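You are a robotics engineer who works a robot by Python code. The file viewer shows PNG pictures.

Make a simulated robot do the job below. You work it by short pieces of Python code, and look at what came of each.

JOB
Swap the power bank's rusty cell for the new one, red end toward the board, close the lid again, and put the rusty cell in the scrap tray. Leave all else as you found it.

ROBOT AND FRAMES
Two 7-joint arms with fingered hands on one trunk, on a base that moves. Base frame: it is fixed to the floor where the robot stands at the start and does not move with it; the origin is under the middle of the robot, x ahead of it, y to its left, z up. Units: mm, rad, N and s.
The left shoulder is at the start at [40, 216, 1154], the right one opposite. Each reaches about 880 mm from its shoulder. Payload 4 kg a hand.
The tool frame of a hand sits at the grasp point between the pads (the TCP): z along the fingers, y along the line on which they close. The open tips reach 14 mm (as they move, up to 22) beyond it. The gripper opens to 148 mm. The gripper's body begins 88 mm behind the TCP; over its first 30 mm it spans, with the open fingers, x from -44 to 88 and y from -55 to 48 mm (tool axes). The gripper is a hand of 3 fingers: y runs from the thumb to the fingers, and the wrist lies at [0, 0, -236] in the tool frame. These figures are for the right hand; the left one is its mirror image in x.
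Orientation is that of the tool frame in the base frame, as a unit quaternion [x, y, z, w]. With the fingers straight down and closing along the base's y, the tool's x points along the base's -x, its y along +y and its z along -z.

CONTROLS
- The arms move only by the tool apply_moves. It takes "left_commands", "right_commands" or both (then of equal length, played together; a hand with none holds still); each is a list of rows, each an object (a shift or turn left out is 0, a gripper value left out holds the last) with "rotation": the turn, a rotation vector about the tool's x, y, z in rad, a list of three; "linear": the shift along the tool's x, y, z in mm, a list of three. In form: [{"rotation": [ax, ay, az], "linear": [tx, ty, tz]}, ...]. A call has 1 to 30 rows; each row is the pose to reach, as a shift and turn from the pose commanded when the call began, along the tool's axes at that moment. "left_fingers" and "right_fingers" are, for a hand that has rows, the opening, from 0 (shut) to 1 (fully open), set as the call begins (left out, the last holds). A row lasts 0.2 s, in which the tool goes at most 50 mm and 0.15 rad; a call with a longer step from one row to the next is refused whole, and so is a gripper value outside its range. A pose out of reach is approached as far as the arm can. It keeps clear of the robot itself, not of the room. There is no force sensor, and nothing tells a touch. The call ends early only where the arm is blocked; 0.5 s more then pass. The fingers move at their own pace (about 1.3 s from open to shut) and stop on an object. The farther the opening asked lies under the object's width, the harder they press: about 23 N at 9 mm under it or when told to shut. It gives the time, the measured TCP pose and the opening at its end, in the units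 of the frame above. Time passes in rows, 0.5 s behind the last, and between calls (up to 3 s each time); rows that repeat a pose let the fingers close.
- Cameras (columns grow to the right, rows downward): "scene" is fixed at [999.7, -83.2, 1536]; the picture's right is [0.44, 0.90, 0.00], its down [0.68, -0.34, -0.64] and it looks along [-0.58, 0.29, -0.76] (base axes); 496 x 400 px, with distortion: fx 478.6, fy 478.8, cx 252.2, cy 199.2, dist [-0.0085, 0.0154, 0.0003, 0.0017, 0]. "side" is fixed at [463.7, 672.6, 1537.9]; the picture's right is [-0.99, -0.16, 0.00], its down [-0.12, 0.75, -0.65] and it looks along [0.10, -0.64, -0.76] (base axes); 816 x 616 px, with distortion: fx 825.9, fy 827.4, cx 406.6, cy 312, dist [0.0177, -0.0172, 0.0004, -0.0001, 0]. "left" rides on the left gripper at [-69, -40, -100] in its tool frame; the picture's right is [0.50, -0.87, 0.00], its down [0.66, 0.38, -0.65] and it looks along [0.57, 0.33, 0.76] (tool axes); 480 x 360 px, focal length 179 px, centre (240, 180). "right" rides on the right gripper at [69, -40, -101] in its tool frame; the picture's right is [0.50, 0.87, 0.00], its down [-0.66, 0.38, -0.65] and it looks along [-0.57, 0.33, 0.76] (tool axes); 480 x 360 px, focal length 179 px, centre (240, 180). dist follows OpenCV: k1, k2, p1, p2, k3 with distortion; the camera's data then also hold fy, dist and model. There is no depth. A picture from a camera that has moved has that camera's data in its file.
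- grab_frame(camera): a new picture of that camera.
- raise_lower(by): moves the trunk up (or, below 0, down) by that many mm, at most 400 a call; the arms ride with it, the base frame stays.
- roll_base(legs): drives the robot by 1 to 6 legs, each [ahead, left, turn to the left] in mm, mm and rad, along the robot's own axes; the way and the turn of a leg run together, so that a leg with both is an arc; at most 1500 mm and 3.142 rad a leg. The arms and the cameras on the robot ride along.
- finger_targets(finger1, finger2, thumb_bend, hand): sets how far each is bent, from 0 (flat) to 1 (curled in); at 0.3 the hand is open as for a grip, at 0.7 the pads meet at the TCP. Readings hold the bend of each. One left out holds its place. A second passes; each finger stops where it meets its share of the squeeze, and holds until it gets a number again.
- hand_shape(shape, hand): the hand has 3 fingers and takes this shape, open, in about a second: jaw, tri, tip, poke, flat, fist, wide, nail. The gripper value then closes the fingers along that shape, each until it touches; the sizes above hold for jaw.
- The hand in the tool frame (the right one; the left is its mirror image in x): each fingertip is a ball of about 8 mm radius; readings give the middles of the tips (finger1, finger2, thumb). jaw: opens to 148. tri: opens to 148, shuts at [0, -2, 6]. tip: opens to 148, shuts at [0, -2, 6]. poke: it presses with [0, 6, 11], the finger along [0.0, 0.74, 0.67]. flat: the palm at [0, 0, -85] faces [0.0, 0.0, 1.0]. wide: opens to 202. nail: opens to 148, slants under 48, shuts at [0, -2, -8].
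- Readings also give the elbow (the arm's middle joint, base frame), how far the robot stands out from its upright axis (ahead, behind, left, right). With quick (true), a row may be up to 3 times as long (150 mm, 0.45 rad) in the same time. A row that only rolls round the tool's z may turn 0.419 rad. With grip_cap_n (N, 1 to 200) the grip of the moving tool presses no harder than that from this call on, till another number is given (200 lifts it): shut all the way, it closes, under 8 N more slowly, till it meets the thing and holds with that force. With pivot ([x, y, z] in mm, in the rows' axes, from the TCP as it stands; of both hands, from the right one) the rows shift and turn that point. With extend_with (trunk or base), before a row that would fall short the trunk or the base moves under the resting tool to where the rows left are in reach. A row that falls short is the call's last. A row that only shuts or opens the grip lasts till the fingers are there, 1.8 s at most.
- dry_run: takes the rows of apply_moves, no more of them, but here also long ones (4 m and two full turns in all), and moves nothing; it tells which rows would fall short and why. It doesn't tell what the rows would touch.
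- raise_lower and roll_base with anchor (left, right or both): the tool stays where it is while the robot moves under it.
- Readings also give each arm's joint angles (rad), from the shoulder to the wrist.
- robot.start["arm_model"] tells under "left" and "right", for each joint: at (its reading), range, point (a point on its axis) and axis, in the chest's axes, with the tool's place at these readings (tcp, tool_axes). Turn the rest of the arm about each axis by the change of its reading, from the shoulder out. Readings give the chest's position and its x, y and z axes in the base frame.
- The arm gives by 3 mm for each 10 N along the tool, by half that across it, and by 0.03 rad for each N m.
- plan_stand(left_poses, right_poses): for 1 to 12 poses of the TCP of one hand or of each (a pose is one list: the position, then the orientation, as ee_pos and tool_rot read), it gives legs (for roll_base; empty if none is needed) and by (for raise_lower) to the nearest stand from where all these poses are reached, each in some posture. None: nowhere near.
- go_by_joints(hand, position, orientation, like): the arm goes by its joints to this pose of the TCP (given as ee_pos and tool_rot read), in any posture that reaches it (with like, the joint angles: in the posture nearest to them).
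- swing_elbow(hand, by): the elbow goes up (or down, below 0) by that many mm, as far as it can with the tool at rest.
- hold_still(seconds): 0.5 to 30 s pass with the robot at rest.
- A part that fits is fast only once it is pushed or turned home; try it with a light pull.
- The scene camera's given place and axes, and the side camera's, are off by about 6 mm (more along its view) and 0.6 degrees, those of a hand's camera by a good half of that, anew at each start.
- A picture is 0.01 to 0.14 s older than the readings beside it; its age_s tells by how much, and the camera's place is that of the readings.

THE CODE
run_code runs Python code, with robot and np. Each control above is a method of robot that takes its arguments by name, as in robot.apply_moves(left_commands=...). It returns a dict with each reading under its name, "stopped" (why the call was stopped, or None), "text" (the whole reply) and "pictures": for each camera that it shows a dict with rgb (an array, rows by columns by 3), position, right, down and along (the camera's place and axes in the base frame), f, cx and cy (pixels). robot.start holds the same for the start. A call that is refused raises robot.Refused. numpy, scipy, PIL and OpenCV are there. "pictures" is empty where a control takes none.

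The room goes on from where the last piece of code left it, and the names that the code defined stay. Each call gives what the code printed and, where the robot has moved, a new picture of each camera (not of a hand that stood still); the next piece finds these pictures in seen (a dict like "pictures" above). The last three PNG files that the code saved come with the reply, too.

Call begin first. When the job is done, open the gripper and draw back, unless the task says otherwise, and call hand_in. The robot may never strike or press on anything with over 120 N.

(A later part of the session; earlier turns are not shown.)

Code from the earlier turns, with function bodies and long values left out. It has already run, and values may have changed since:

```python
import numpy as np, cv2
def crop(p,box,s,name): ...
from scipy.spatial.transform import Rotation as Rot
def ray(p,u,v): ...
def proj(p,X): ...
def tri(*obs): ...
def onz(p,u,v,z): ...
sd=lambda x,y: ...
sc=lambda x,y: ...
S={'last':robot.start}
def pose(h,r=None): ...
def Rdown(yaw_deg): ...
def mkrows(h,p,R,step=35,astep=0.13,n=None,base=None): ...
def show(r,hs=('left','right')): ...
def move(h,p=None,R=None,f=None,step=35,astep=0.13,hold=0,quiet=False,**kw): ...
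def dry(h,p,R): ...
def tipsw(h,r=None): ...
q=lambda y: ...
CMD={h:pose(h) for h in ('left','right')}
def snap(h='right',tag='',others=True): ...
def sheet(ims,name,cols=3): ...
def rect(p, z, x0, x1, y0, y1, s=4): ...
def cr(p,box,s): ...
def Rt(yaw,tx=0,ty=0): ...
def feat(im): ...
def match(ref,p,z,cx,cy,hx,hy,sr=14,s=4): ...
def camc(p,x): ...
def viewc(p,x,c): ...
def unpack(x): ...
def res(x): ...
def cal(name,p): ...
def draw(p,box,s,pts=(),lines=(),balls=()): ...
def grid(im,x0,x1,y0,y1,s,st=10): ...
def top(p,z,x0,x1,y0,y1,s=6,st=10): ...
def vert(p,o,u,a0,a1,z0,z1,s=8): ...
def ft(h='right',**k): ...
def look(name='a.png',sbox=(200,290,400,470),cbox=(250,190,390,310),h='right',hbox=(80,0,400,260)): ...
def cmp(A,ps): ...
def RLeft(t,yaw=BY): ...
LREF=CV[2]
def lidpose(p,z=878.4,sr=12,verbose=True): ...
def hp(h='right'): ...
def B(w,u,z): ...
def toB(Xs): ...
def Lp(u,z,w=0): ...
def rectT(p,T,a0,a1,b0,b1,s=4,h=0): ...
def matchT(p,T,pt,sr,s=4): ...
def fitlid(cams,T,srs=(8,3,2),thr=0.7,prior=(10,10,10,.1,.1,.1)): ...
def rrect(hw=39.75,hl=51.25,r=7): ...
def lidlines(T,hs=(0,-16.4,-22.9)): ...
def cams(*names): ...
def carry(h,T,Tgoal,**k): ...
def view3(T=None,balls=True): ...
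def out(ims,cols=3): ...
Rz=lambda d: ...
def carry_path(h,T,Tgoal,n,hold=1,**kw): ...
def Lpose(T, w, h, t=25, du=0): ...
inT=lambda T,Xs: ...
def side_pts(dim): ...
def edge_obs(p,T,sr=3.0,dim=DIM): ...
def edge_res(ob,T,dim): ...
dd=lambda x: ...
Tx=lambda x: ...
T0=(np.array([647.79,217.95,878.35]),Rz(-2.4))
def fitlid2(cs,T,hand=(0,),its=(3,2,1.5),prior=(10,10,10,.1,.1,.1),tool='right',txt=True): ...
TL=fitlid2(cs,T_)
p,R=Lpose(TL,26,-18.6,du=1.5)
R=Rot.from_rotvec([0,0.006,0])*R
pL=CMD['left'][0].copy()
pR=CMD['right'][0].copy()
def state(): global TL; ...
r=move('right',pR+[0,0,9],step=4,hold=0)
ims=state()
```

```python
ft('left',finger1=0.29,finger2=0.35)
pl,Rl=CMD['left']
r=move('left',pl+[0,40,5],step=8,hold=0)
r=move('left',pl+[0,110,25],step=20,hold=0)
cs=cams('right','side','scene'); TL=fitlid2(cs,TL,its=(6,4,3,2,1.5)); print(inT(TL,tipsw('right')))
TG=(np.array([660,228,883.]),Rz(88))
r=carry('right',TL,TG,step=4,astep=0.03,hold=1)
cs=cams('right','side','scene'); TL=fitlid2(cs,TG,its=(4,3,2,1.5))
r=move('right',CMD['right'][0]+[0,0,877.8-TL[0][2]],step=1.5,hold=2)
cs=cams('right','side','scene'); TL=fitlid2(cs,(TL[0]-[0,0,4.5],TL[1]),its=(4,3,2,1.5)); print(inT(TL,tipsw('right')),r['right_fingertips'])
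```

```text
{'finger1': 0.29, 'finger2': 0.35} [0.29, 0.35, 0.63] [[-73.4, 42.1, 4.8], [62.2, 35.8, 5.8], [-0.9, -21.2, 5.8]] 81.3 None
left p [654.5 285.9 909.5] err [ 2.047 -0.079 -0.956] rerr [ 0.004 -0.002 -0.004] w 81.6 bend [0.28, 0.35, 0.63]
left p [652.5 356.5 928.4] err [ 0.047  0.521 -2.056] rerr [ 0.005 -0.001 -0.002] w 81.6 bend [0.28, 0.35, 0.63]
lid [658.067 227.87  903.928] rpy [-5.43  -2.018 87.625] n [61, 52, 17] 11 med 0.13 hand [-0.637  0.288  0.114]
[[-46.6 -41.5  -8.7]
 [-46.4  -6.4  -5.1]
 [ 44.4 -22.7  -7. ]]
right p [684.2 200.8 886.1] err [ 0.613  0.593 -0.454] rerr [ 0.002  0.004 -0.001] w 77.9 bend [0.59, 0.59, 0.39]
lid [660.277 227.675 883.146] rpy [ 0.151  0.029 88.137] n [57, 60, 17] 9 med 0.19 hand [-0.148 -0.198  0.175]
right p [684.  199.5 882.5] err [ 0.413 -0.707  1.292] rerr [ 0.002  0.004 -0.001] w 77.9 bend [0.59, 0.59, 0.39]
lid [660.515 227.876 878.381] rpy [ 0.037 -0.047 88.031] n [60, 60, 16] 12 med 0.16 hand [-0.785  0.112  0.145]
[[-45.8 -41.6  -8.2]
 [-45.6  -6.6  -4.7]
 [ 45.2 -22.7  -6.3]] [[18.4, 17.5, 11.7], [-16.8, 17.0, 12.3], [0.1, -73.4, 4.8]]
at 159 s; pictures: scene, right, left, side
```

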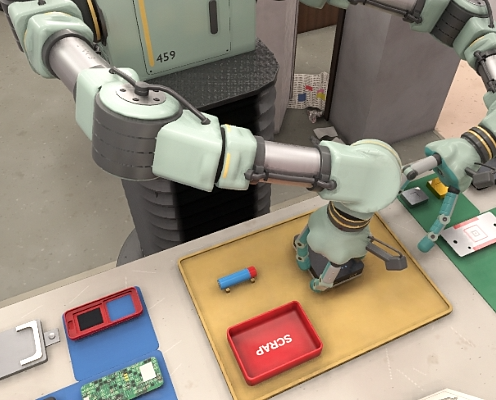

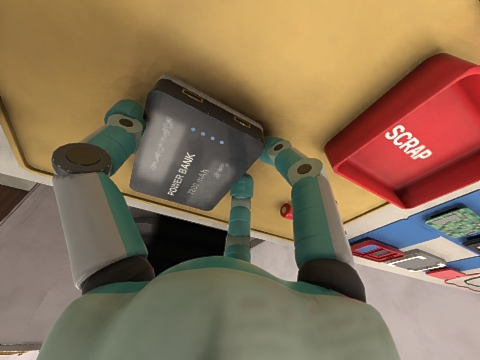

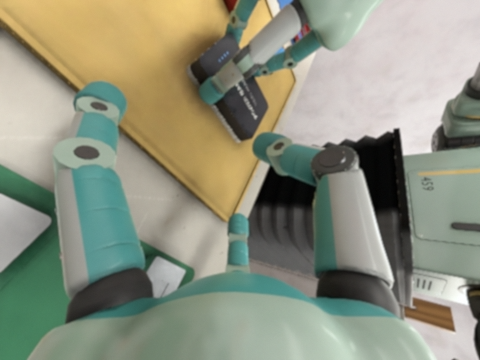

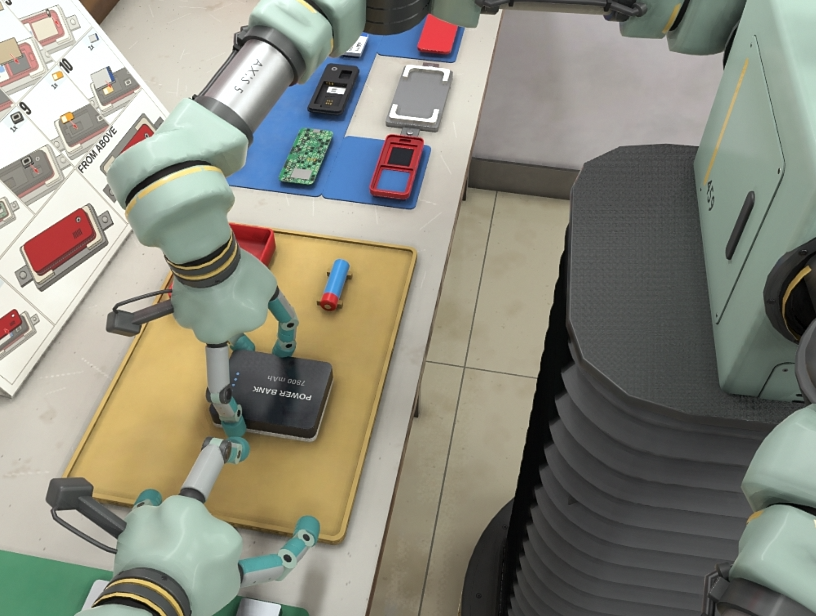

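```python
ft(finger1=0.44,finger2=0.44,thumb_bend=0.26)
r=robot.hold_still(seconds=0.5); S['last']=r
r=move('right',CMD['right'][0]+[0,0,50],step=10,hold=0)
r=move('right',[660,90,960],Rdown(200),hold=1)
cs=cams('side','scene'); TL=fitlid2(cs,TL,hand=(),its=(6,4,3,2,1.5),prior=(10,10,.3,.003,.003,.1))
ft('left',finger1=0.52,finger2=0.52,thumb_bend=0.5)
r=robot.hold_still(seconds=0.5); S['last']=r
tp=np.array(r['left_fingertips']); print(tp)
Rl=RLeft(25,-2); mid=(tp[0]+tp[1])/2
pz=lambda z:np.array([TL[0][0],TL[0][1]+5,z])-Rl.apply(mid)
r=move('left',pz(900)+[0,60,5],Rl,step=25); r=move('left',pz(892),Rl,step=15,hold=1)
for z in (889,886,883,880,877,874,880,886,892):
    r=move('left',pz(z),Rl,step=3,hold=2,quiet=True); p,R=pose('left')
    print(z,'err',p-CMD['left'][0],'rerr',(R*Rl.inv()).as_rotvec(),r['left_fingertips'][:2],tipsw('left')[:2,2])
    if r['stopped']: break
```

```text
{'finger1': 0.44, 'finger2': 0.44, 'thumb_bend': 0.26} [0.43, 0.42, 0.27] [[49.4, 29.3, 9.0], [-49.4, 30.7, 9.0], [-0.6, -92.9, 1.6]] 117.4 None
right p [684.  199.6 932.4] err [ 0.413 -0.607  1.192] rerr [0.004 0.004 0.001] w 112.2 bend [0.44, 0.44, 0.28]
right p [660.7  89.1 958.9] err [ 0.7 -0.9 -1.1] rerr [-0.002  0.001 -0.004] w 112.2 bend [0.44, 0.44, 0.28]
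lid [657.804 224.417 878.252] rpy [ 0.039 -0.011 84.427] n [100, 87] 6 med 0.14 hand []
{'finger1': 0.52, 'finger2': 0.52, 'thumb_bend': 0.5} [0.46, 0.52, 0.51] [[-44.4, 26.0, 10.5], [35.5, 21.4, 6.6], [0.6, -45.3, 5.7]] 68.2 None
[[-38.2  21.8   7.3]
 [ 35.5  21.4   6.6]
 [  0.6 -45.3   5.7]]
left p [657.  286.1 927.1] err [ 0.644 -0.536 -0.413] rerr [-0.002  0.002 -0.002] w 59.4 bend [0.52, 0.52, 0.51]
left p [658.3 227.5 913.7] err [ 1.944  0.864 -0.813] rerr [-0.002  0.002 -0.002] w 59.4 bend [0.52, 0.52, 0.51]
889 err [ 1.044  1.164 -0.713] rerr [-0.004  0.003 -0.002] [[-35.9, 21.4, 5.4], [35.5, 21.4, 6.6]] [889.02  888.686]
886 err [ 2.344 -0.236 -1.513] rerr [-0.004  0.003 -0.002] [[-35.9, 21.4, 5.4], [35.5, 21.4, 6.6]] [885.22  884.886]
883 err [ 2.644 -0.336  1.687] rerr [-0.004 -0.002 -0.002] [[-35.9, 21.4, 5.4], [35.5, 21.4, 6.6]] [885.58  884.928]
880 err [1.544 0.364 3.587] rerr [-0.006 -0.003  0.001] [[-36.0, 19.4, 7.3], [34.8, 20.1, 5.6]] [885.522 885.402]
877 err [-0.356 -0.036  7.587] rerr [ 0.001 -0.003 -0.003] [[-35.0, 20.7, 5.2], [34.8, 20.1, 5.6]] [886.254 886.414]
874 err [1.244 1.664 6.887] rerr [0.003 0.    0.002] [[-35.0, 17.0, 6.1], [36.3, 17.8, 5.1]] [885.413 885.127]
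880 err [ 2.544 -0.436  4.987] rerr [ 0.    -0.001 -0.   ] [[-35.1, 21.5, 6.1], [35.6, 21.0, 4.5]] [885.47  886.533]
886 err [ 1.344 -0.736 -0.513] rerr [ 0.006  0.005 -0.002] [[-35.9, 20.1, 6.6], [35.7, 19.9, 6.0]] [886.818 887.635]
892 err [ 0.744  0.164 -0.413] rerr [ 0.006  0.005 -0.002] [[-35.9, 20.1, 6.6], [35.7, 19.9, 6.0]] [892.918 893.735]
at 180 s; pictures: scene, right, left, side
```

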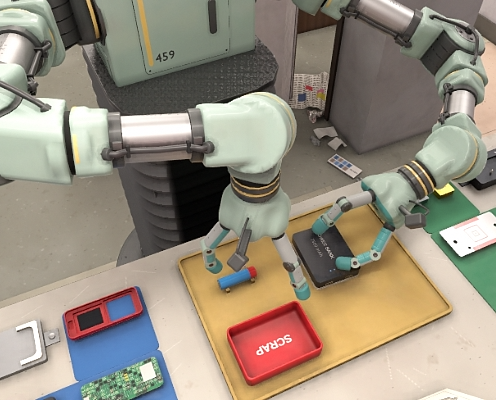

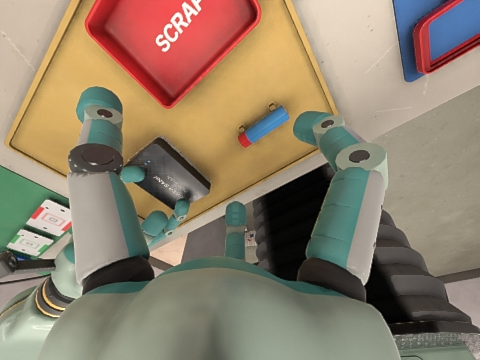

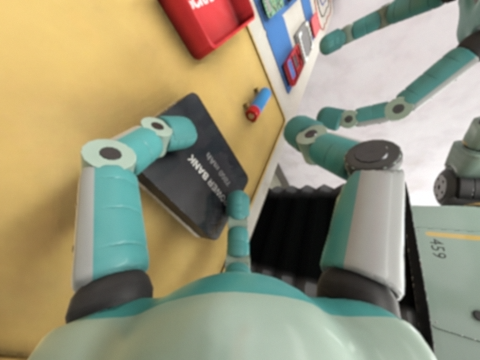

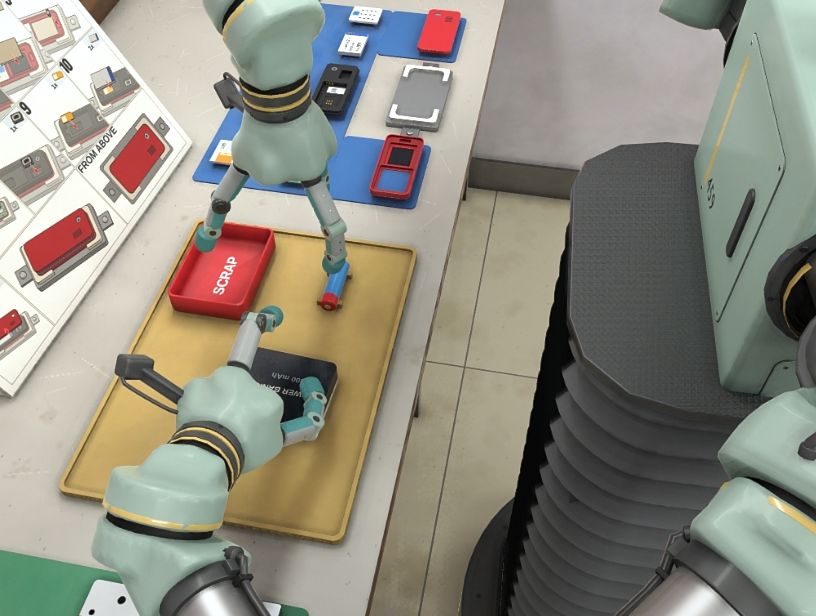

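```python
r=move('left',[650,400,960],RLeft(25,-2),step=30)
cs=cams('side','scene'); TL=fitlid2(cs,TL,hand=(),its=(6,4,3,2,1.5),prior=(10,10,.3,.003,.003,.1))
BC=TL[0][:2].copy(); BY=TL[1].as_euler('xyz',degrees=True)[2]
RL=Rdown(180+BY); GL=B(-27,0,881.0)
r=move('right',GL+[0,0,50],RL,f=1.0,hold=2)
r=move('right',GL,RL,step=10,hold=1); print(toB(tipsw('right')))
r=move('right',GL,RL,f=0.0,hold=8); print(r['right_fingertips'],r['right_bend']); print(toB(tipsw('right')))
r=robot.hold_still(seconds=1.0); S['last']=r; print(r['right_fingertips'],r['right_bend'])
cs=cams('right','side','scene'); TL=fitlid2(cs,TL,its=(8,6,4,3,2,1.5)); print(inT(TL,tipsw('right')))
```

```text
left p [650.9 400.3 960.1] err [0.9 0.3 0.1] rerr [ 0.006  0.005 -0.002] w 59.1 bend [0.52, 0.52, 0.51]
lid [657.932 224.232 878.259] rpy [ 0.048  0.023 84.28 ] n [100, 88] 6 med 0.15 hand []
right p [654.5 198.3 931.7] err [-0.742  0.933  0.7  ] rerr [0.004 0.006 0.004] w 146.1 bend [0.3, 0.3, 0.31]
right p [653.7 197.5 882.1] err [-1.542  0.133  1.1  ] rerr [-0.002  0.    -0.   ] w 146.1 bend [0.3, 0.3, 0.31]
[[-68.147 -69.746 875.989]
 [-68.32   72.754 876.075]
 [ 54.966   1.031 875.536]]
right p [654.6 196.9 882.3] err [-0.642 -0.467  1.3  ] rerr [-0.002  0.     0.002] w 77.7 bend [0.61, 0.53, 0.35]
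[[17.6, 13.7, 8.9], [-33.3, 18.6, 5.7], [0.3, -80.0, 5.2]] [0.61, 0.53, 0.35]
[[-41.214 -17.034 873.429]
 [-46.2    33.858 876.634]
 [ 52.461   0.436 876.94 ]]
[[4.1, 16.8, 6.7], [-23.8, 14.5, 2.6], [-0.5, -76.2, 4.6]] [0.67, 0.6, 0.38]
lid [658.364 225.72  877.628] rpy [ 0.555  2.408 73.296] n [18, 24, 17] 0 med 0.2 hand [-0.137 -1.195 -1.675]
[[-43.7 -11.3  -5. ]
 [-47.   16.6  -1.3]
 [ 46.5  11.2   0.5]]
at 193 s; pictures: scene, right, left, side
```

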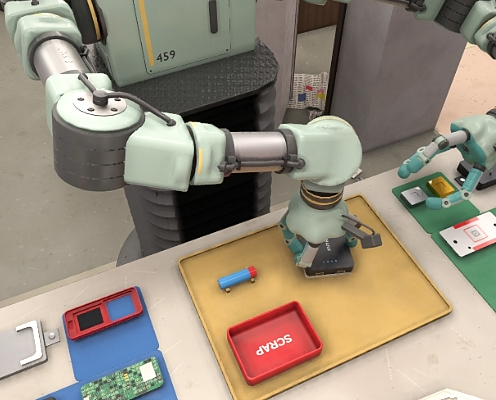

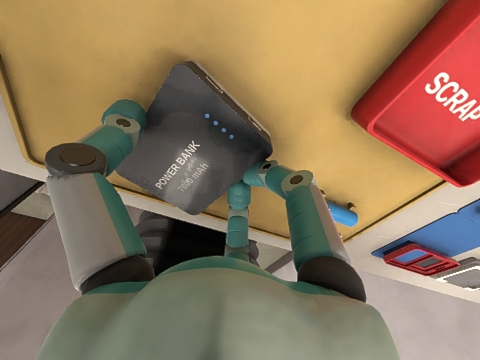

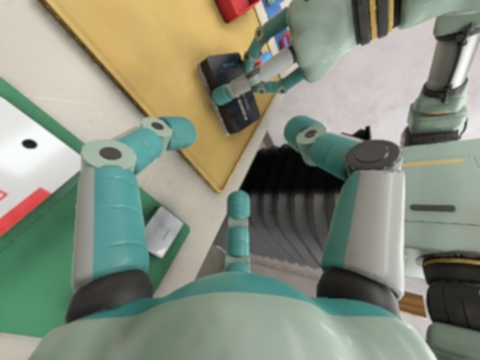

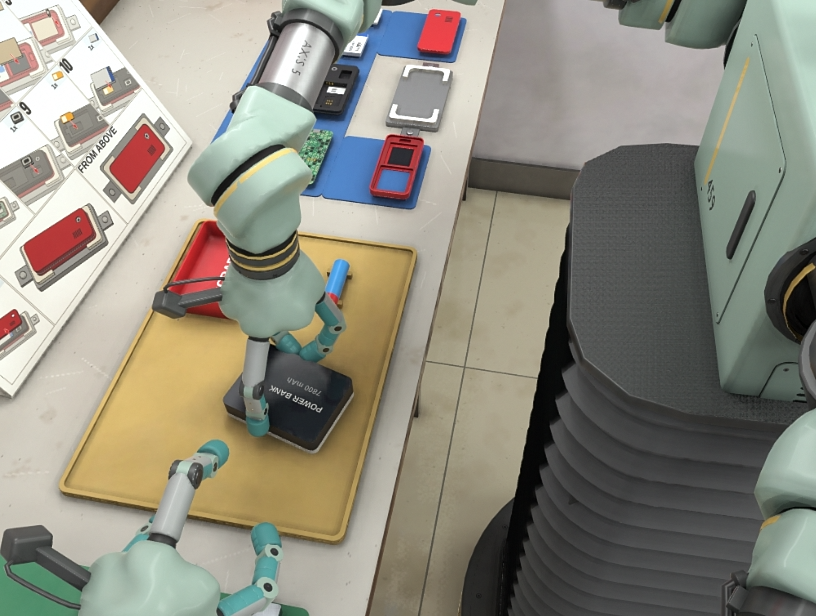

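```python
r=move('right',f=1.0,hold=8)
r=move('right',CMD['right'][0]+[0,0,55],step=12,hold=1)
def findlid(cs,yaws,c,hand=(0,)):
    best=None; p=cs[0]; s=2
    Tm=feat(rectT(LREF,T0,-26,26,-48,48,4))[::2,::2]
    for y in yaws:
        T=(np.array([c[0],c[1],878.35]),Rz(y)); I=feat(rectT(p,T,-56,56,-78,78,4))[::2,::2]
        M=cv2.matchTemplate(I,Tm,cv2.TM_CCOEFF_NORMED); _,mx,_,(j,i)=cv2.minMaxLoc(M)
        if best is None or mx>best[0]: best=(mx,(T[0]+T[1].apply([30-i/2,30-j/2,0]),T[1]))
    print('score',best[0])
    return fitlid2(cs,best[1],hand=hand,its=(4,3,2,1.5),prior=(10,10,.3,.003,.003,.1))
cs=cams('right','side','scene'); TL=findlid(cs,np.arange(50,90,2.),BC)
BC=TL[0][:2].copy(); BY=TL[1].as_euler('xyz',degrees=True)[2]
```

```text
right p [654.2 197.2 881. ] err [-1.042 -0.167  0.   ] rerr [-0.002  0.002 -0.   ] w 147.6 bend [0.3, 0.3, 0.28]
right p [654.3 199.9 937. ] err [-0.942  2.533  1.   ] rerr [0.    0.002 0.002] w 147.6 bend [0.3, 0.3, 0.28]
score 0.9260150194168091
lid [644.659 229.522 878.347] rpy [-0.005  0.052 72.586] n [68, 78, 76] 11 med 0.15 hand [ 0.784 -0.287  0.032]
at 197 s; pictures: scene, right, side
```

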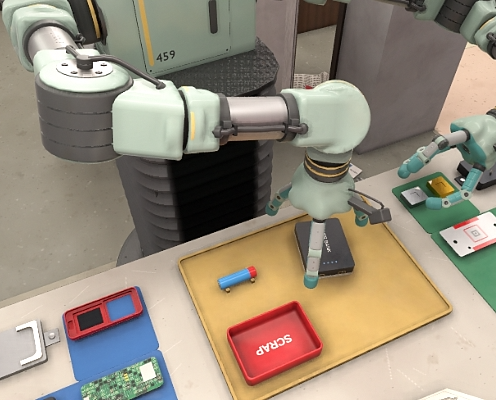

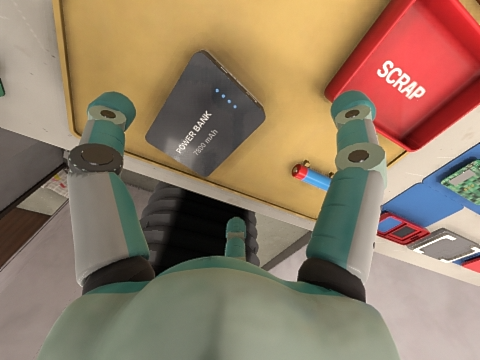

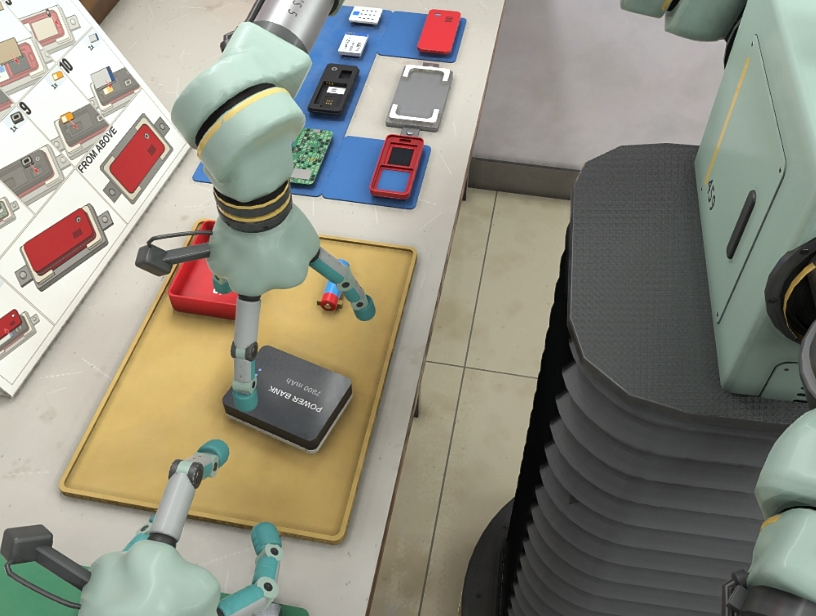

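```python
RL=Rdown(90+BY); GL=B(0,-6,881.0)
r=robot.hand_shape(shape='tri',hand='right'); S['last']=r
r=move('right',GL+[0,0,45],RL,f=0.8,hold=2); print(r['right_fingertips'])
r=move('right',GL+[0.7,0,-0.5],RL,step=10,hold=1); print(toB(tipsw('right')))
r=move('right',f=0.0,hold=6); print(r['right_fingertips'],r['right_bend']); print(toB(tipsw('right')))
r=robot.hold_still(seconds=1.0); S['last']=r; print(r['right_fingertips'],r['right_bend'])
cs=cams('right','side','scene'); TL=fitlid2(cs,TL,its=(6,4,3,2,1.5),prior=(10,10,.3,.003,.003,.1)); print(inT(TL,tipsw('right')))
def pushtest(h,ds):
    p0=CMD[h][0].copy(); R0=CMD[h][1]
    for d in ds:
        r=move(h,p0+[0,0,-d],R0,step=2,hold=1,quiet=True); p,R=pose(h)
        print(d,'z',p[2],'err',(p-CMD[h][0]).round(1),'rerr',(R*R0.inv()).as_rotvec(),r[h+'_fingertips'],tipsw(h)[:,2].round(1))
        if r['stopped']: break
pushtest('right',(2,4,6,8,5,3))
```

```text
right p [650.1 229.1 926.4] err [-0.284  1.374  0.4  ] rerr [-0.008  0.001 -0.003] w 116.9 bend [0.38, 0.38, 0.39]
[[58.2, 33.5, 5.7], [-57.8, 32.9, 6.6], [0.1, -67.1, 6.4]]
right p [649.  227.3 881.2] err [-2.084 -0.426  0.7  ] rerr [-0.002 -0.001  0.   ] w 116.9 bend [0.38, 0.38, 0.39]
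[[-59.032  28.675 875.515]
 [ 56.967  28.09  874.479]
 [ -0.919 -71.918 874.908]]
right p [649.3 227.4 881. ] err [-1.784 -0.326  0.5  ] rerr [-0.002 -0.001  0.   ] w 85.8 bend [0.47, 0.47, 0.47]
[[45.0, 24.9, 5.5], [-45.2, 25.0, 6.3], [-0.4, -51.6, 5.7]] [0.47, 0.47, 0.47]
[[-45.645  19.821 875.513]
 [ 44.554  19.932 874.606]
 [ -0.235 -56.673 875.383]]
[[45.0, 24.9, 5.5], [-45.2, 25.0, 6.3], [-0.4, -51.6, 5.7]] [0.47, 0.47, 0.47]
lid [643.979 229.581 878.455] rpy [ 0.062  0.099 72.462] n [60, 61, 33] 10 med 0.13 hand [0.355 1.133 0.477]
[[-45.7  19.1  -3. ]
 [ 44.5  19.4  -3.8]
 [ -0.1 -57.3  -3. ]]
2 z 880.8 err [-1.6 -0.4  2.3] rerr [-0.002 -0.001  0.   ] [[45.0, 24.9, 5.5], [-45.2, 25.0, 6.3], [0.2, -49.7, 5.7]] [875.3 874.4 875.2]
4 z 880.0 err [-0.3  0.1  3.5] rerr [ 0.003 -0.     0.   ] [[45.0, 24.9, 5.5], [-45.2, 25.0, 6.3], [0.2, -49.7, 5.7]] [874.4 873.8 874.3]
6 z 879.8 err [-0.1  0.2  5.3] rerr [ 0.003 -0.     0.   ] [[45.0, 24.9, 5.5], [-45.2, 25.0, 6.3], [0.2, -49.7, 5.7]] [874.2 873.6 874.1]
8 z 879.5 err [0.  0.2 7. ] rerr [ 0.003 -0.     0.   ] [[45.0, 24.9, 5.5], [-45.2, 25.0, 6.3], [0.2, -49.7, 5.7]] [873.9 873.3 873.8]
5 z 879.8 err [0.2 0.3 4.3] rerr [0.    0.003 0.   ] [[45.0, 24.9, 5.5], [-45.3, 26.2, 5.5], [0.2, -49.7, 5.7]] [874.4 874.4 874. ]
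3 z 880.2 err [ 1.1 -0.3  2.7] rerr [0.    0.003 0.   ] [[44.7, 25.6, 6.6], [-45.3, 26.2, 5.5], [0.2, -49.7, 5.7]] [873.7 874.8 874.4]
at 211 s; pictures: scene, right, side
```

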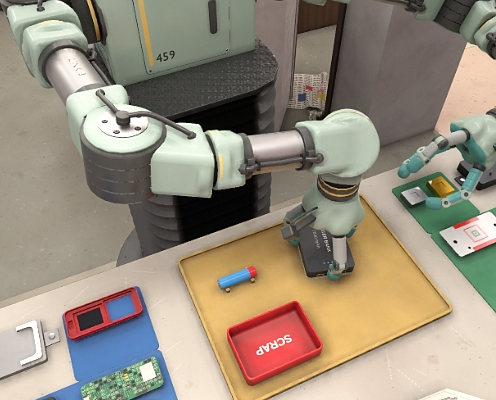

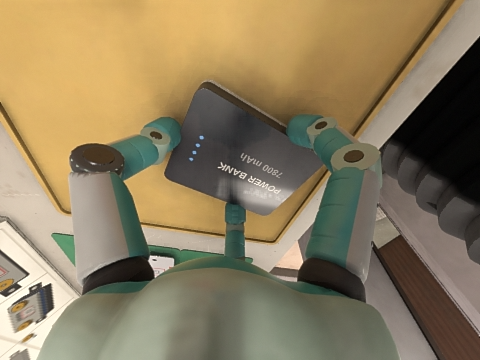

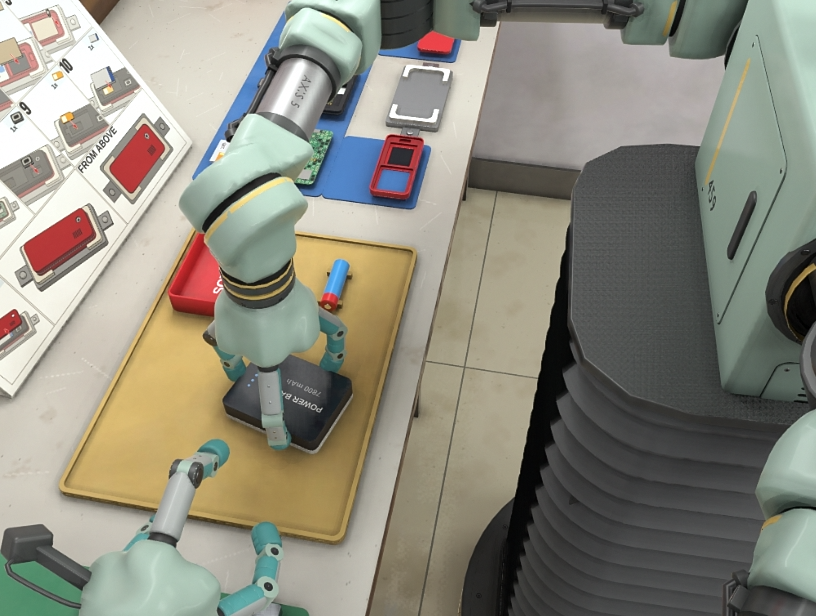

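```python
r=move('left',[650,430,960],RLeft(25,-2),step=30)
r=move('right',CMD['right'][0]+[0,0,3+14],step=3,hold=1)
cs=cams('right','side','scene'); TL=fitlid2(cs,(TL[0]+[0,0,13.5],TL[1]),its=(6,4,3,2,1.5))
TG=(np.array([648,218,892.]),Rz(-2.4)); r=carry_path('right',TL,TG,16,hold=2)
cs=cams('right','side','scene'); TL=fitlid2(cs,TG,its=(6,4,3,2,1.5))
r=move('right',CMD['right'][0]+[0,0,878.0-TL[0][2]],step=2.5,hold=2)
r=move('right',f=0.8,hold=4); print(r['right_fingertips'])
cs=cams('right','side','scene'); TL=fitlid2(cs,T0,its=(6,4,3,2,1.5),prior=(10,10,.3,.003,.003,.1))
BC=TL[0][:2].copy(); BY=TL[1].as_euler('xyz',degrees=True)[2]
RL=Rdown(90+BY); GL=B(0,-19,876.0)
r=move('right',GL,RL,step=5,hold=1); print(toB(tipsw('right')))
```

```text
left p [650.  430.2 960.7] err [0.  0.2 0.7] rerr [0.003 0.003 0.002] w 59.1 bend [0.52, 0.52, 0.51]
right p [650.4 226.9 894.4] err [-0.684 -0.826 -0.1  ] rerr [-0.    -0.003  0.   ] w 84.8 bend [0.47, 0.46, 0.48]
lid [644.146 229.752 892.786] rpy [-0.063  0.293 72.463] n [47, 63, 36] 10 med 0.13 hand [-0.914 -0.112  0.701]
right p [647.3 211.3 894.4] err [-0.547  0.527  0.693] rerr [-0.005  0.003 -0.   ] w 84.7 bend [0.47, 0.46, 0.48]
lid [648.197 217.883 891.642] rpy [-0.554  0.01  -2.449] n [63, 48, 31] 11 med 0.12 hand [ 0.37   0.226 -0.57 ]
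right p [648.2 210.7 880.3] err [ 0.353 -0.073  0.235] rerr [-0.005  0.003  0.004] w 84.6 bend [0.47, 0.46, 0.48]
right p [647.9 211.4 879.7] err [ 0.053  0.627 -0.365] rerr [-0.003  0.003  0.002] w 119.0 bend [0.38, 0.38, 0.38]
[[57.3, 34.2, 5.5], [-57.4, 34.0, 6.2], [0.2, -67.4, 6.4]]
lid [648.119 217.962 878.273] rpy [-0.     0.071 -2.265] n [87, 62, 40] 11 med 0.13 hand [ 0.056 -0.397  0.336]
right p [647.  198.3 875.6] err [-0.368 -0.677 -0.4  ] rerr [-0.002 -0.002  0.002] w 119.0 bend [0.38, 0.38, 0.38]
[[-57.682  14.41  869.916]
 [ 57.019  14.385 869.45 ]
 [ -0.424 -87.104 869.332]]
at 222 s; pictures: scene, right, left, side
```

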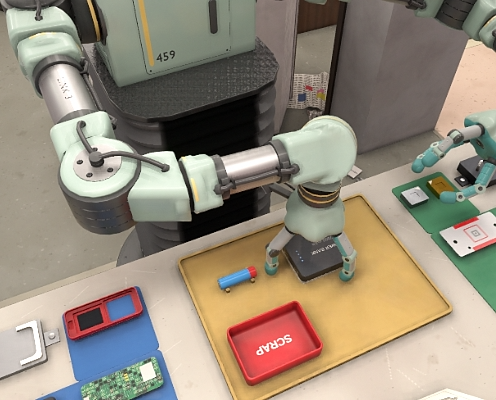

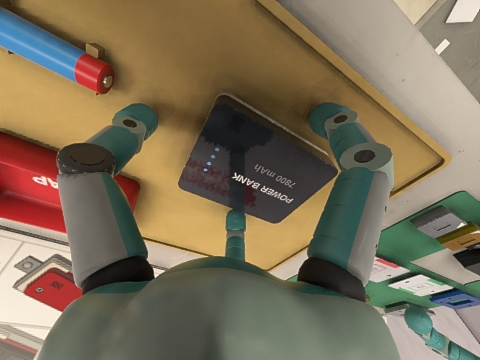

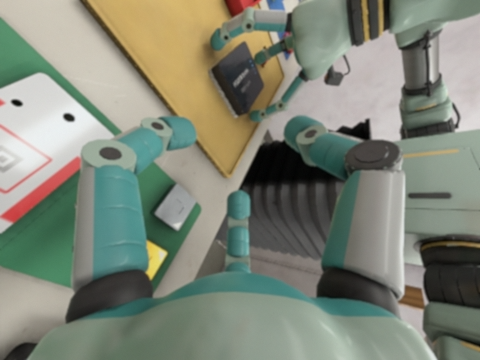

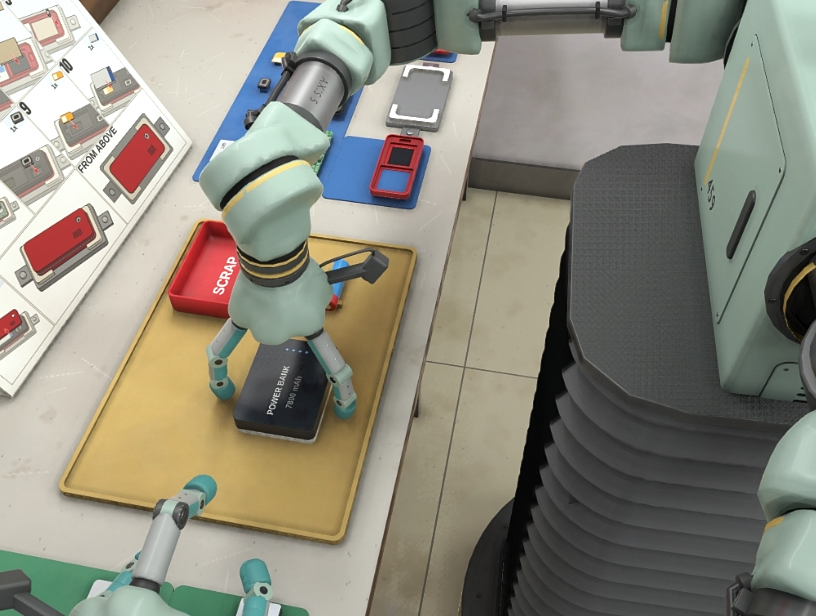

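```python
r=move('right',GL+[0.3,0.3,1.3],RL,hold=0)
r=move('right',f=0.0,hold=7); print(r['right_fingertips'],r['right_bend'])
r=move('right',CMD['right'][0]+[0,0,17],step=3,hold=2); print(r['right_fingertips'])
cs=cams('right','side','scene'); TL=fitlid2(cs,(TL[0]+[0,0,16.5],TL[1]),its=(6,4,3,2,1.5)); print(inT(TL,tipsw('right')))
ft('left',finger1=0.39,finger2=0.39,thumb_bend=0.61)
PIN=np.array([0,27.0,6.3])
def Lpose(T,u,h,t=25,w=0):
    Rl=RLeft(t,0); return T[0]+T[1].apply(np.array([w,u,h])-Rl.apply(PIN)),T[1]*Rl
r=move('left',*Lpose(TL,100,-8),step=25,hold=0)
r=move('left',*Lpose(TL,60,-17.5,w=-1),step=12,hold=1); print(inT(TL,tipsw('left')))
r=move('left',*Lpose(TL,31,-17.5,w=-1),step=6,hold=1); print(inT(TL,tipsw('left')))
ft('left',finger1=0.43,finger2=0.43); print(inT(TL,tipsw('left')))
cs=view3(TL)
```

```text
right p [646.  198.5 877. ] err [-1.668 -0.777 -0.3  ] rerr [-0.002 -0.002  0.002] w 119.0 bend [0.38, 0.38, 0.38]
right p [647.8 199.3 875.8] err [ 0.132  0.023 -1.5  ] rerr [-0.002 -0.002  0.002] w 71.4 bend [0.47, 0.47, 0.55]
[[44.9, 25.5, 6.0], [-44.5, 24.9, 6.3], [-0.1, -35.4, 4.7]] [0.47, 0.47, 0.55]
right p [647.7 198.1 895.2] err [ 0.032 -1.177  0.9  ] rerr [-0.004 -0.002  0.004] w 71.4 bend [0.47, 0.47, 0.55]
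[[44.9, 25.5, 6.0], [-44.5, 24.9, 6.3], [-0.1, -35.4, 4.7]]
lid [648.382 220.962 897.056] rpy [-0.984  0.159 -2.219] n [55, 55, 24] 12 med 0.13 hand [-0.506 -0.984 -0.349]
[[-44.7   2.6  -8.1]
 [ 44.7   2.3  -8. ]
 [  0.4 -58.2  -7.4]]
{'finger1': 0.39, 'finger2': 0.39, 'thumb_bend': 0.61} [0.39, 0.39, 0.61] [[-55.7, 32.4, 6.2], [56.1, 33.1, 6.3], [0.5, -25.3, 6.3]] 65.1 None
left p [654.4 314.5 914.3] err [ 2.307 -1.003 -0.266] rerr [0.006 0.002 0.002] w 65.8 bend [0.39, 0.39, 0.61]
left p [651.4 275.  905. ] err [ 1.885 -0.415 -0.758] rerr [ 0.006  0.003 -0.001] w 65.8 bend [0.39, 0.39, 0.61]
[[ 57.9  62.5 -22.7]
 [-55.3  62.5 -23.6]
 [  0.4  37.5  29.1]]
left p [650.2 245.5 906. ] err [ 1.806 -0.941 -0.256] rerr [0.006 0.001 0.   ] w 65.8 bend [0.39, 0.39, 0.61]
[[ 57.9  33.  -22.1]
 [-55.3  32.9 -23.2]
 [  0.4   7.9  29.5]]
{'finger1': 0.43, 'finger2': 0.43} [0.43, 0.43, 0.61] [[-50.3, 29.3, 6.2], [50.8, 28.3, 6.0], [0.5, -25.3, 6.3]] 58.7 None
[[ 51.   31.8 -20.2]
 [-50.1  31.5 -19.1]
 [  0.3   8.3  29.2]]
at 235 s; pictures: scene, right, left, side, v8.png
```

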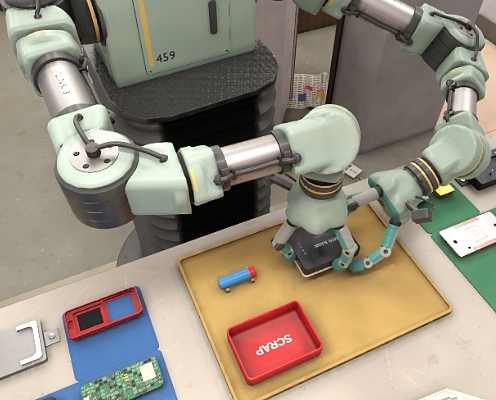

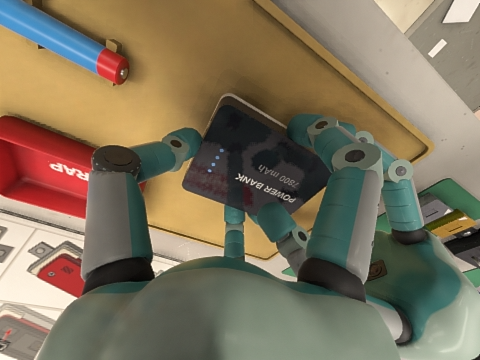

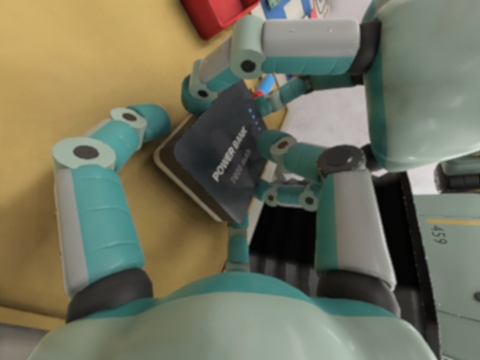

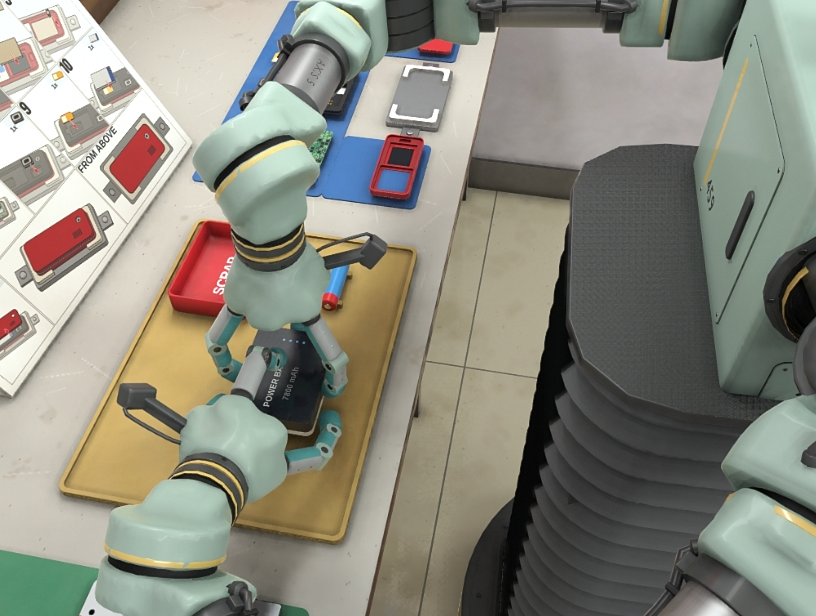

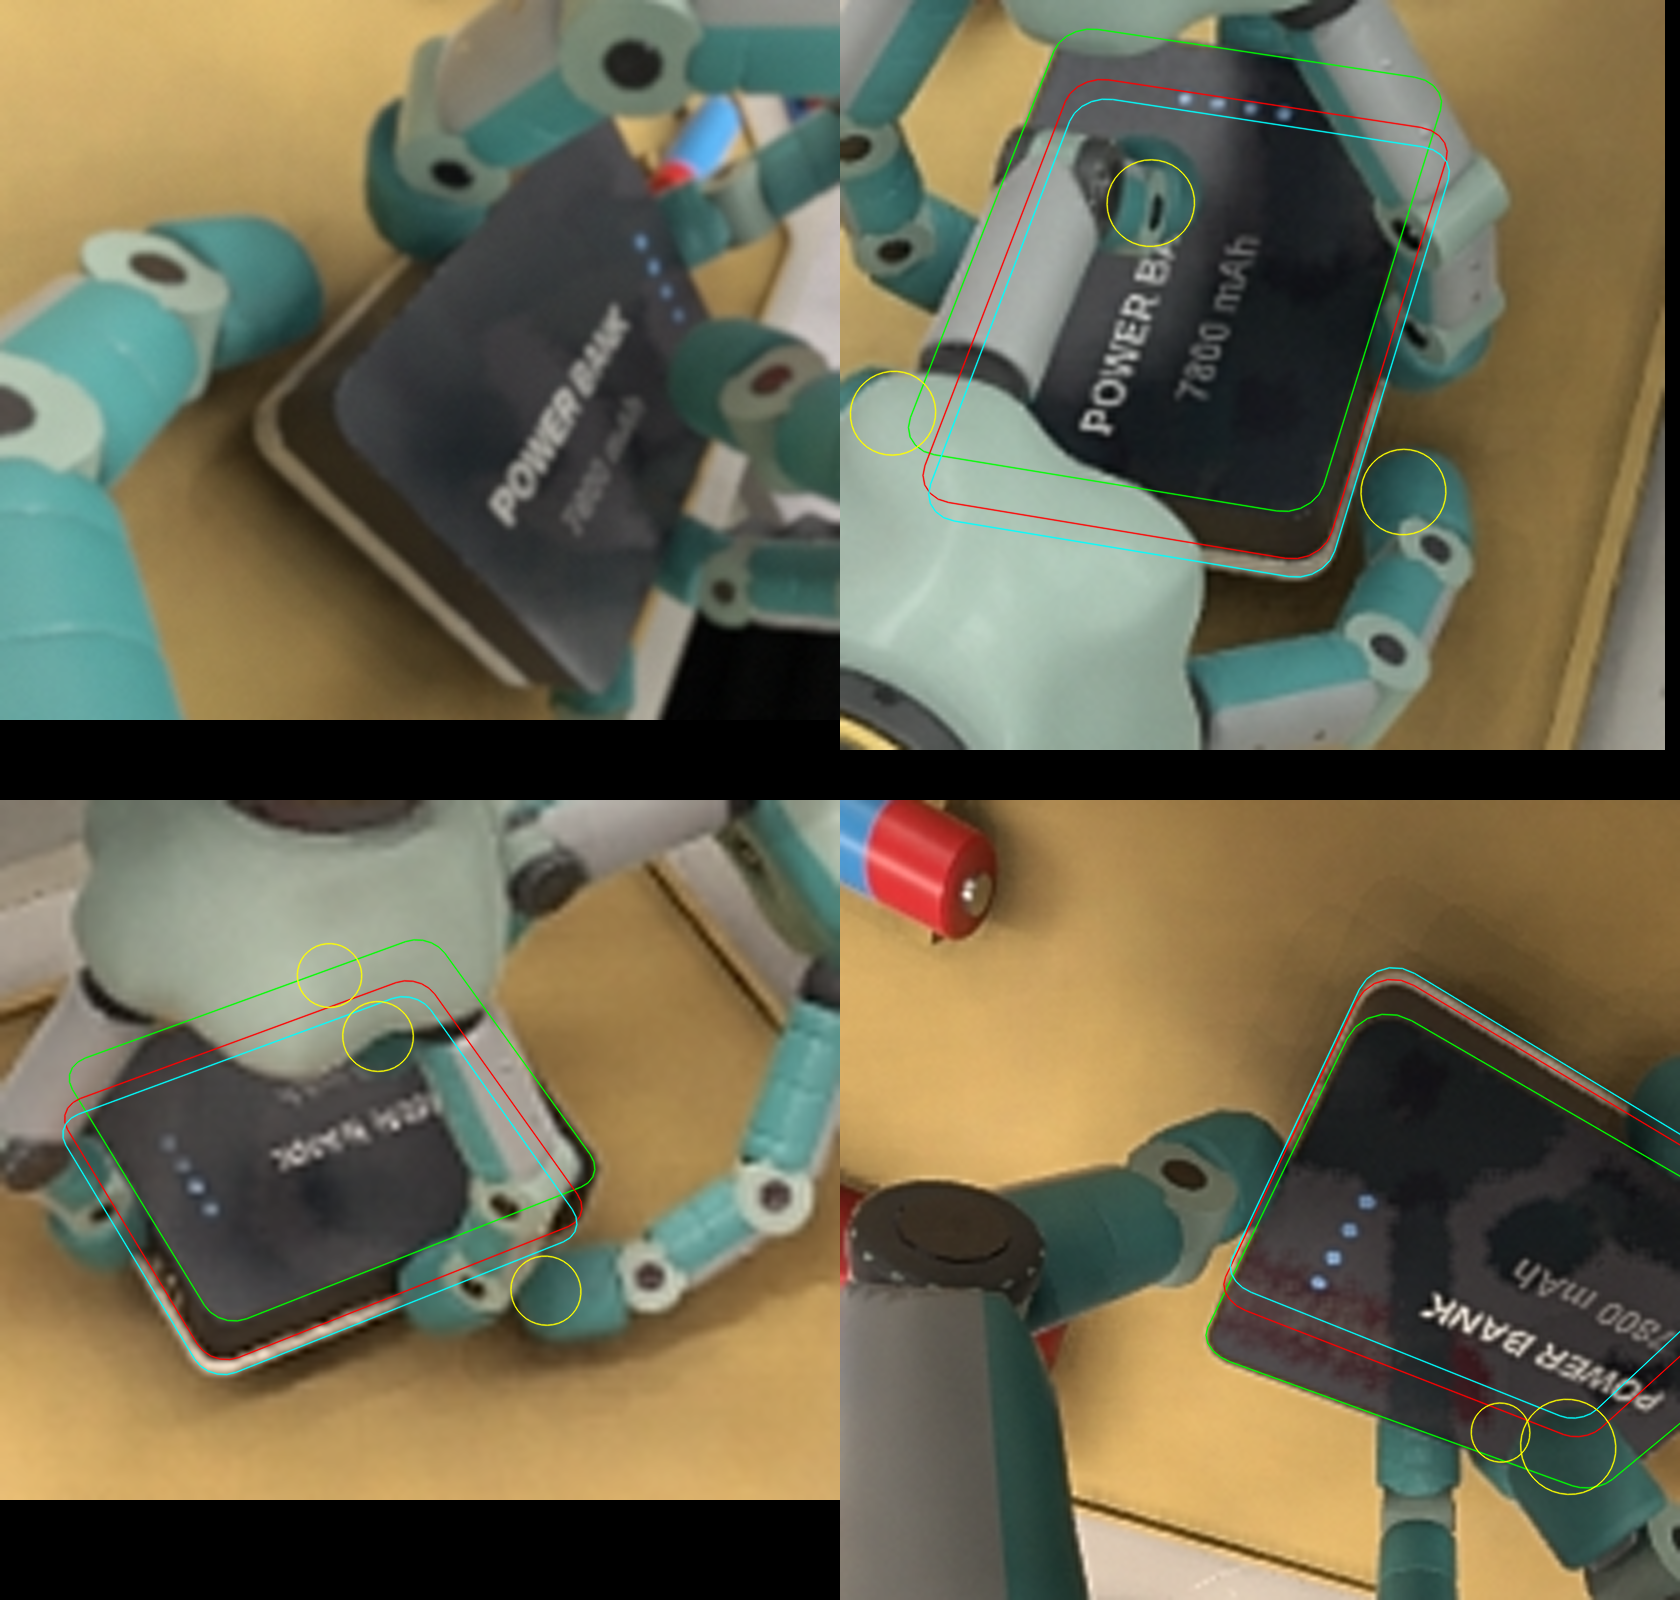

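```python
r=move('left',*Lpose(TL,26,-17.8,w=-1.2),step=3,hold=1)
ft('left',finger1=0.455,finger2=0.455); print(inT(TL,tipsw('left')))
ft('left',finger1=0.68,finger2=0.68)
r=robot.hold_still(seconds=1.0); S['last']=r; show(r)
pL=CMD['left'][0].copy(); pR=CMD['right'][0].copy()
def state():
    global TL
    cs=cams('right','side','scene','left'); TL=fitlid2(cs[:3],TL,its=(4,3,2,1.5))
    r=S['last']
    print('  errz L %.1f R %.1f'%(pose('left')[0][2]-CMD['left'][0][2],pose('right')[0][2]-CMD['right'][0][2]))
    print('  L',inT(TL,tipsw('left')).tolist(),r['left_fingertips'][:2]); print('  R',inT(TL,tipsw('right')).tolist(),r['right_fingertips'])
    return [cr(cs[3],(110,60,280,230),4),cr(cs[1],(250,345,350,445),6),cr(cs[0],(165,70,335,240),4)]
ims=state()
r=move('left',pL+[0,0,-5],step=3,hold=0); ims+=state()
r=move('right',pR+[0,0,5],step=3,hold=0); ims+=state()
out(ims,3)
```

```text
left p [649.9 241.1 905.7] err [ 1.9   -0.348 -0.342] rerr [0.006 0.001 0.   ] w 58.7 bend [0.43, 0.43, 0.61]
{'finger1': 0.455, 'finger2': 0.455} [0.45, 0.45, 0.61] [[-47.9, 27.1, 6.4], [47.3, 26.9, 6.2], [0.5, -25.3, 6.3]] 55.8 None
[[ 48.6  25.8 -18.2]
 [-46.6  25.8 -17.8]
 [  0.2   3.4  29.3]]
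{'finger1': 0.68, 'finger2': 0.68} [0.45, 0.46, 0.61] [[-46.2, 24.2, 10.8], [45.2, 24.4, 6.5], [0.5, -25.3, 6.3]] 53.1 None
left p [649.3 242.4 905.8] err [ 1.3    0.952 -0.242] rerr [ 0.008 -0.001  0.004] w 53.1 bend [0.45, 0.46, 0.61]
right p [649.  198.  894.6] err [ 1.332 -1.277  0.3  ] rerr [-0.004  0.    -0.004] w 70.9 bend [0.47, 0.47, 0.55]
lid [649.262 218.733 897.327] rpy [-0.177  0.239 -3.082] n [40, 21, 27] 11 med 0.21 hand [-1.021  0.208  0.207]
  errz L -0.2 R 0.3
  L [[45.0, 24.8, -17.8], [-45.5, 26.9, -16.7], [-1.5, 7.3, 28.9]] [[-46.2, 24.2, 10.8], [44.2, 24.6, 6.7]]
  R [[-44.3, 4.3, -9.0], [45.3, 2.1, -9.0], [1.3, -55.8, -8.9]] [[44.9, 25.5, 6.0], [-44.6, 22.4, 6.4], [-0.1, -35.1, 6.1]]
left p [650.3 242.9 900.2] err [ 2.3    1.452 -0.842] rerr [ 0.006 -0.001  0.004] w 52.0 bend [0.46, 0.47, 0.61]
lid [648.598 219.137 895.748] rpy [-0.869  0.201 -2.895] n [44, 24, 22] 11 med 0.16 hand [-0.008 -0.589 -0.591]
  errz L -0.8 R -1.1
  L [[46.9, 24.2, -20.7], [-45.0, 26.6, -19.6], [0.2, 7.3, 25.0]] [[-46.4, 23.0, 11.2], [45.5, 23.5, 7.1]]
  R [[-45.2, 1.9, -8.4], [44.9, 2.6, -9.2], [-0.1, -56.6, -9.2]] [[44.5, 23.8, 5.7], [-45.6, 23.7, 6.5], [-0.1, -35.1, 6.1]]
right p [646.8 198.5 897.2] err [-0.868 -0.777 -2.1  ] rerr [-0.01   0.002  0.002] w 71.0 bend [0.47, 0.47, 0.55]
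lid [647.926 219.767 899.483] rpy [-1.348 -0.018 -2.342] n [45, 24, 24] 11 med 0.15 hand [-0.777 -0.097  2.393]
  errz L -0.3 R -2.1
  L [[47.5, 23.0, -24.0], [-44.2, 25.7, -19.9], [0.7, 6.3, 21.8]] [[-46.4, 23.0, 11.2], [45.3, 20.8, 7.0]]
  R [[-44.8, 2.5, -8.1], [45.3, 2.7, -9.1], [-0.1, -56.2, -9.4]] [[44.5, 23.8, 5.7], [-45.6, 23.7, 6.5], [-0.1, -35.1, 6.1]]
at 241 s; pictures: scene, left, side, v9.png
```

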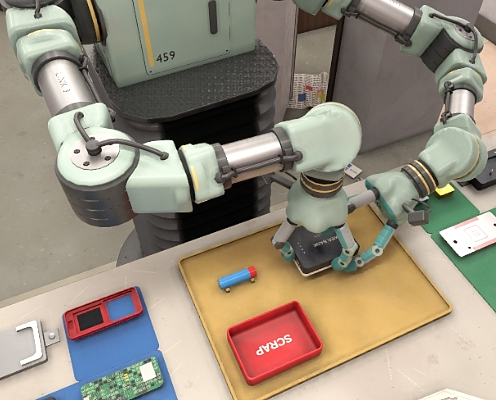

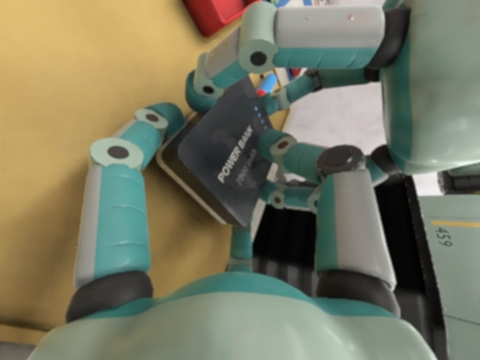

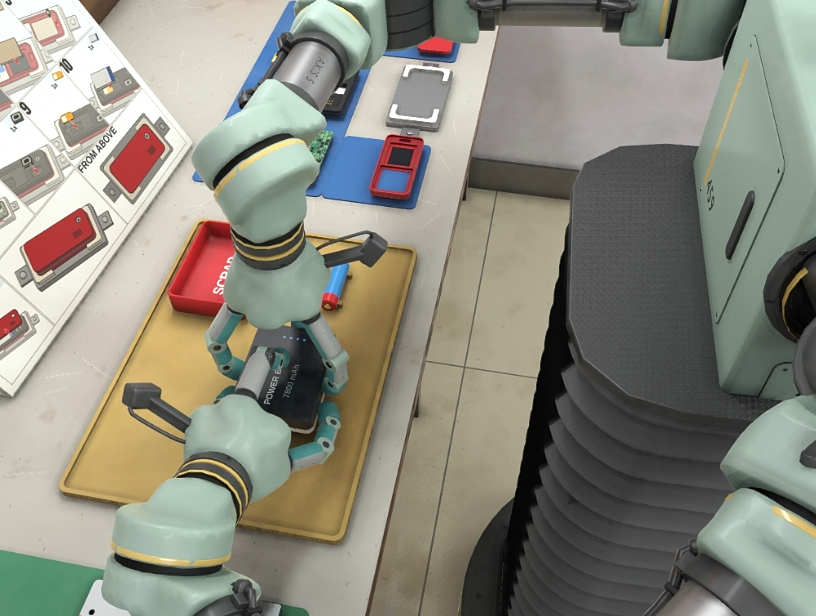

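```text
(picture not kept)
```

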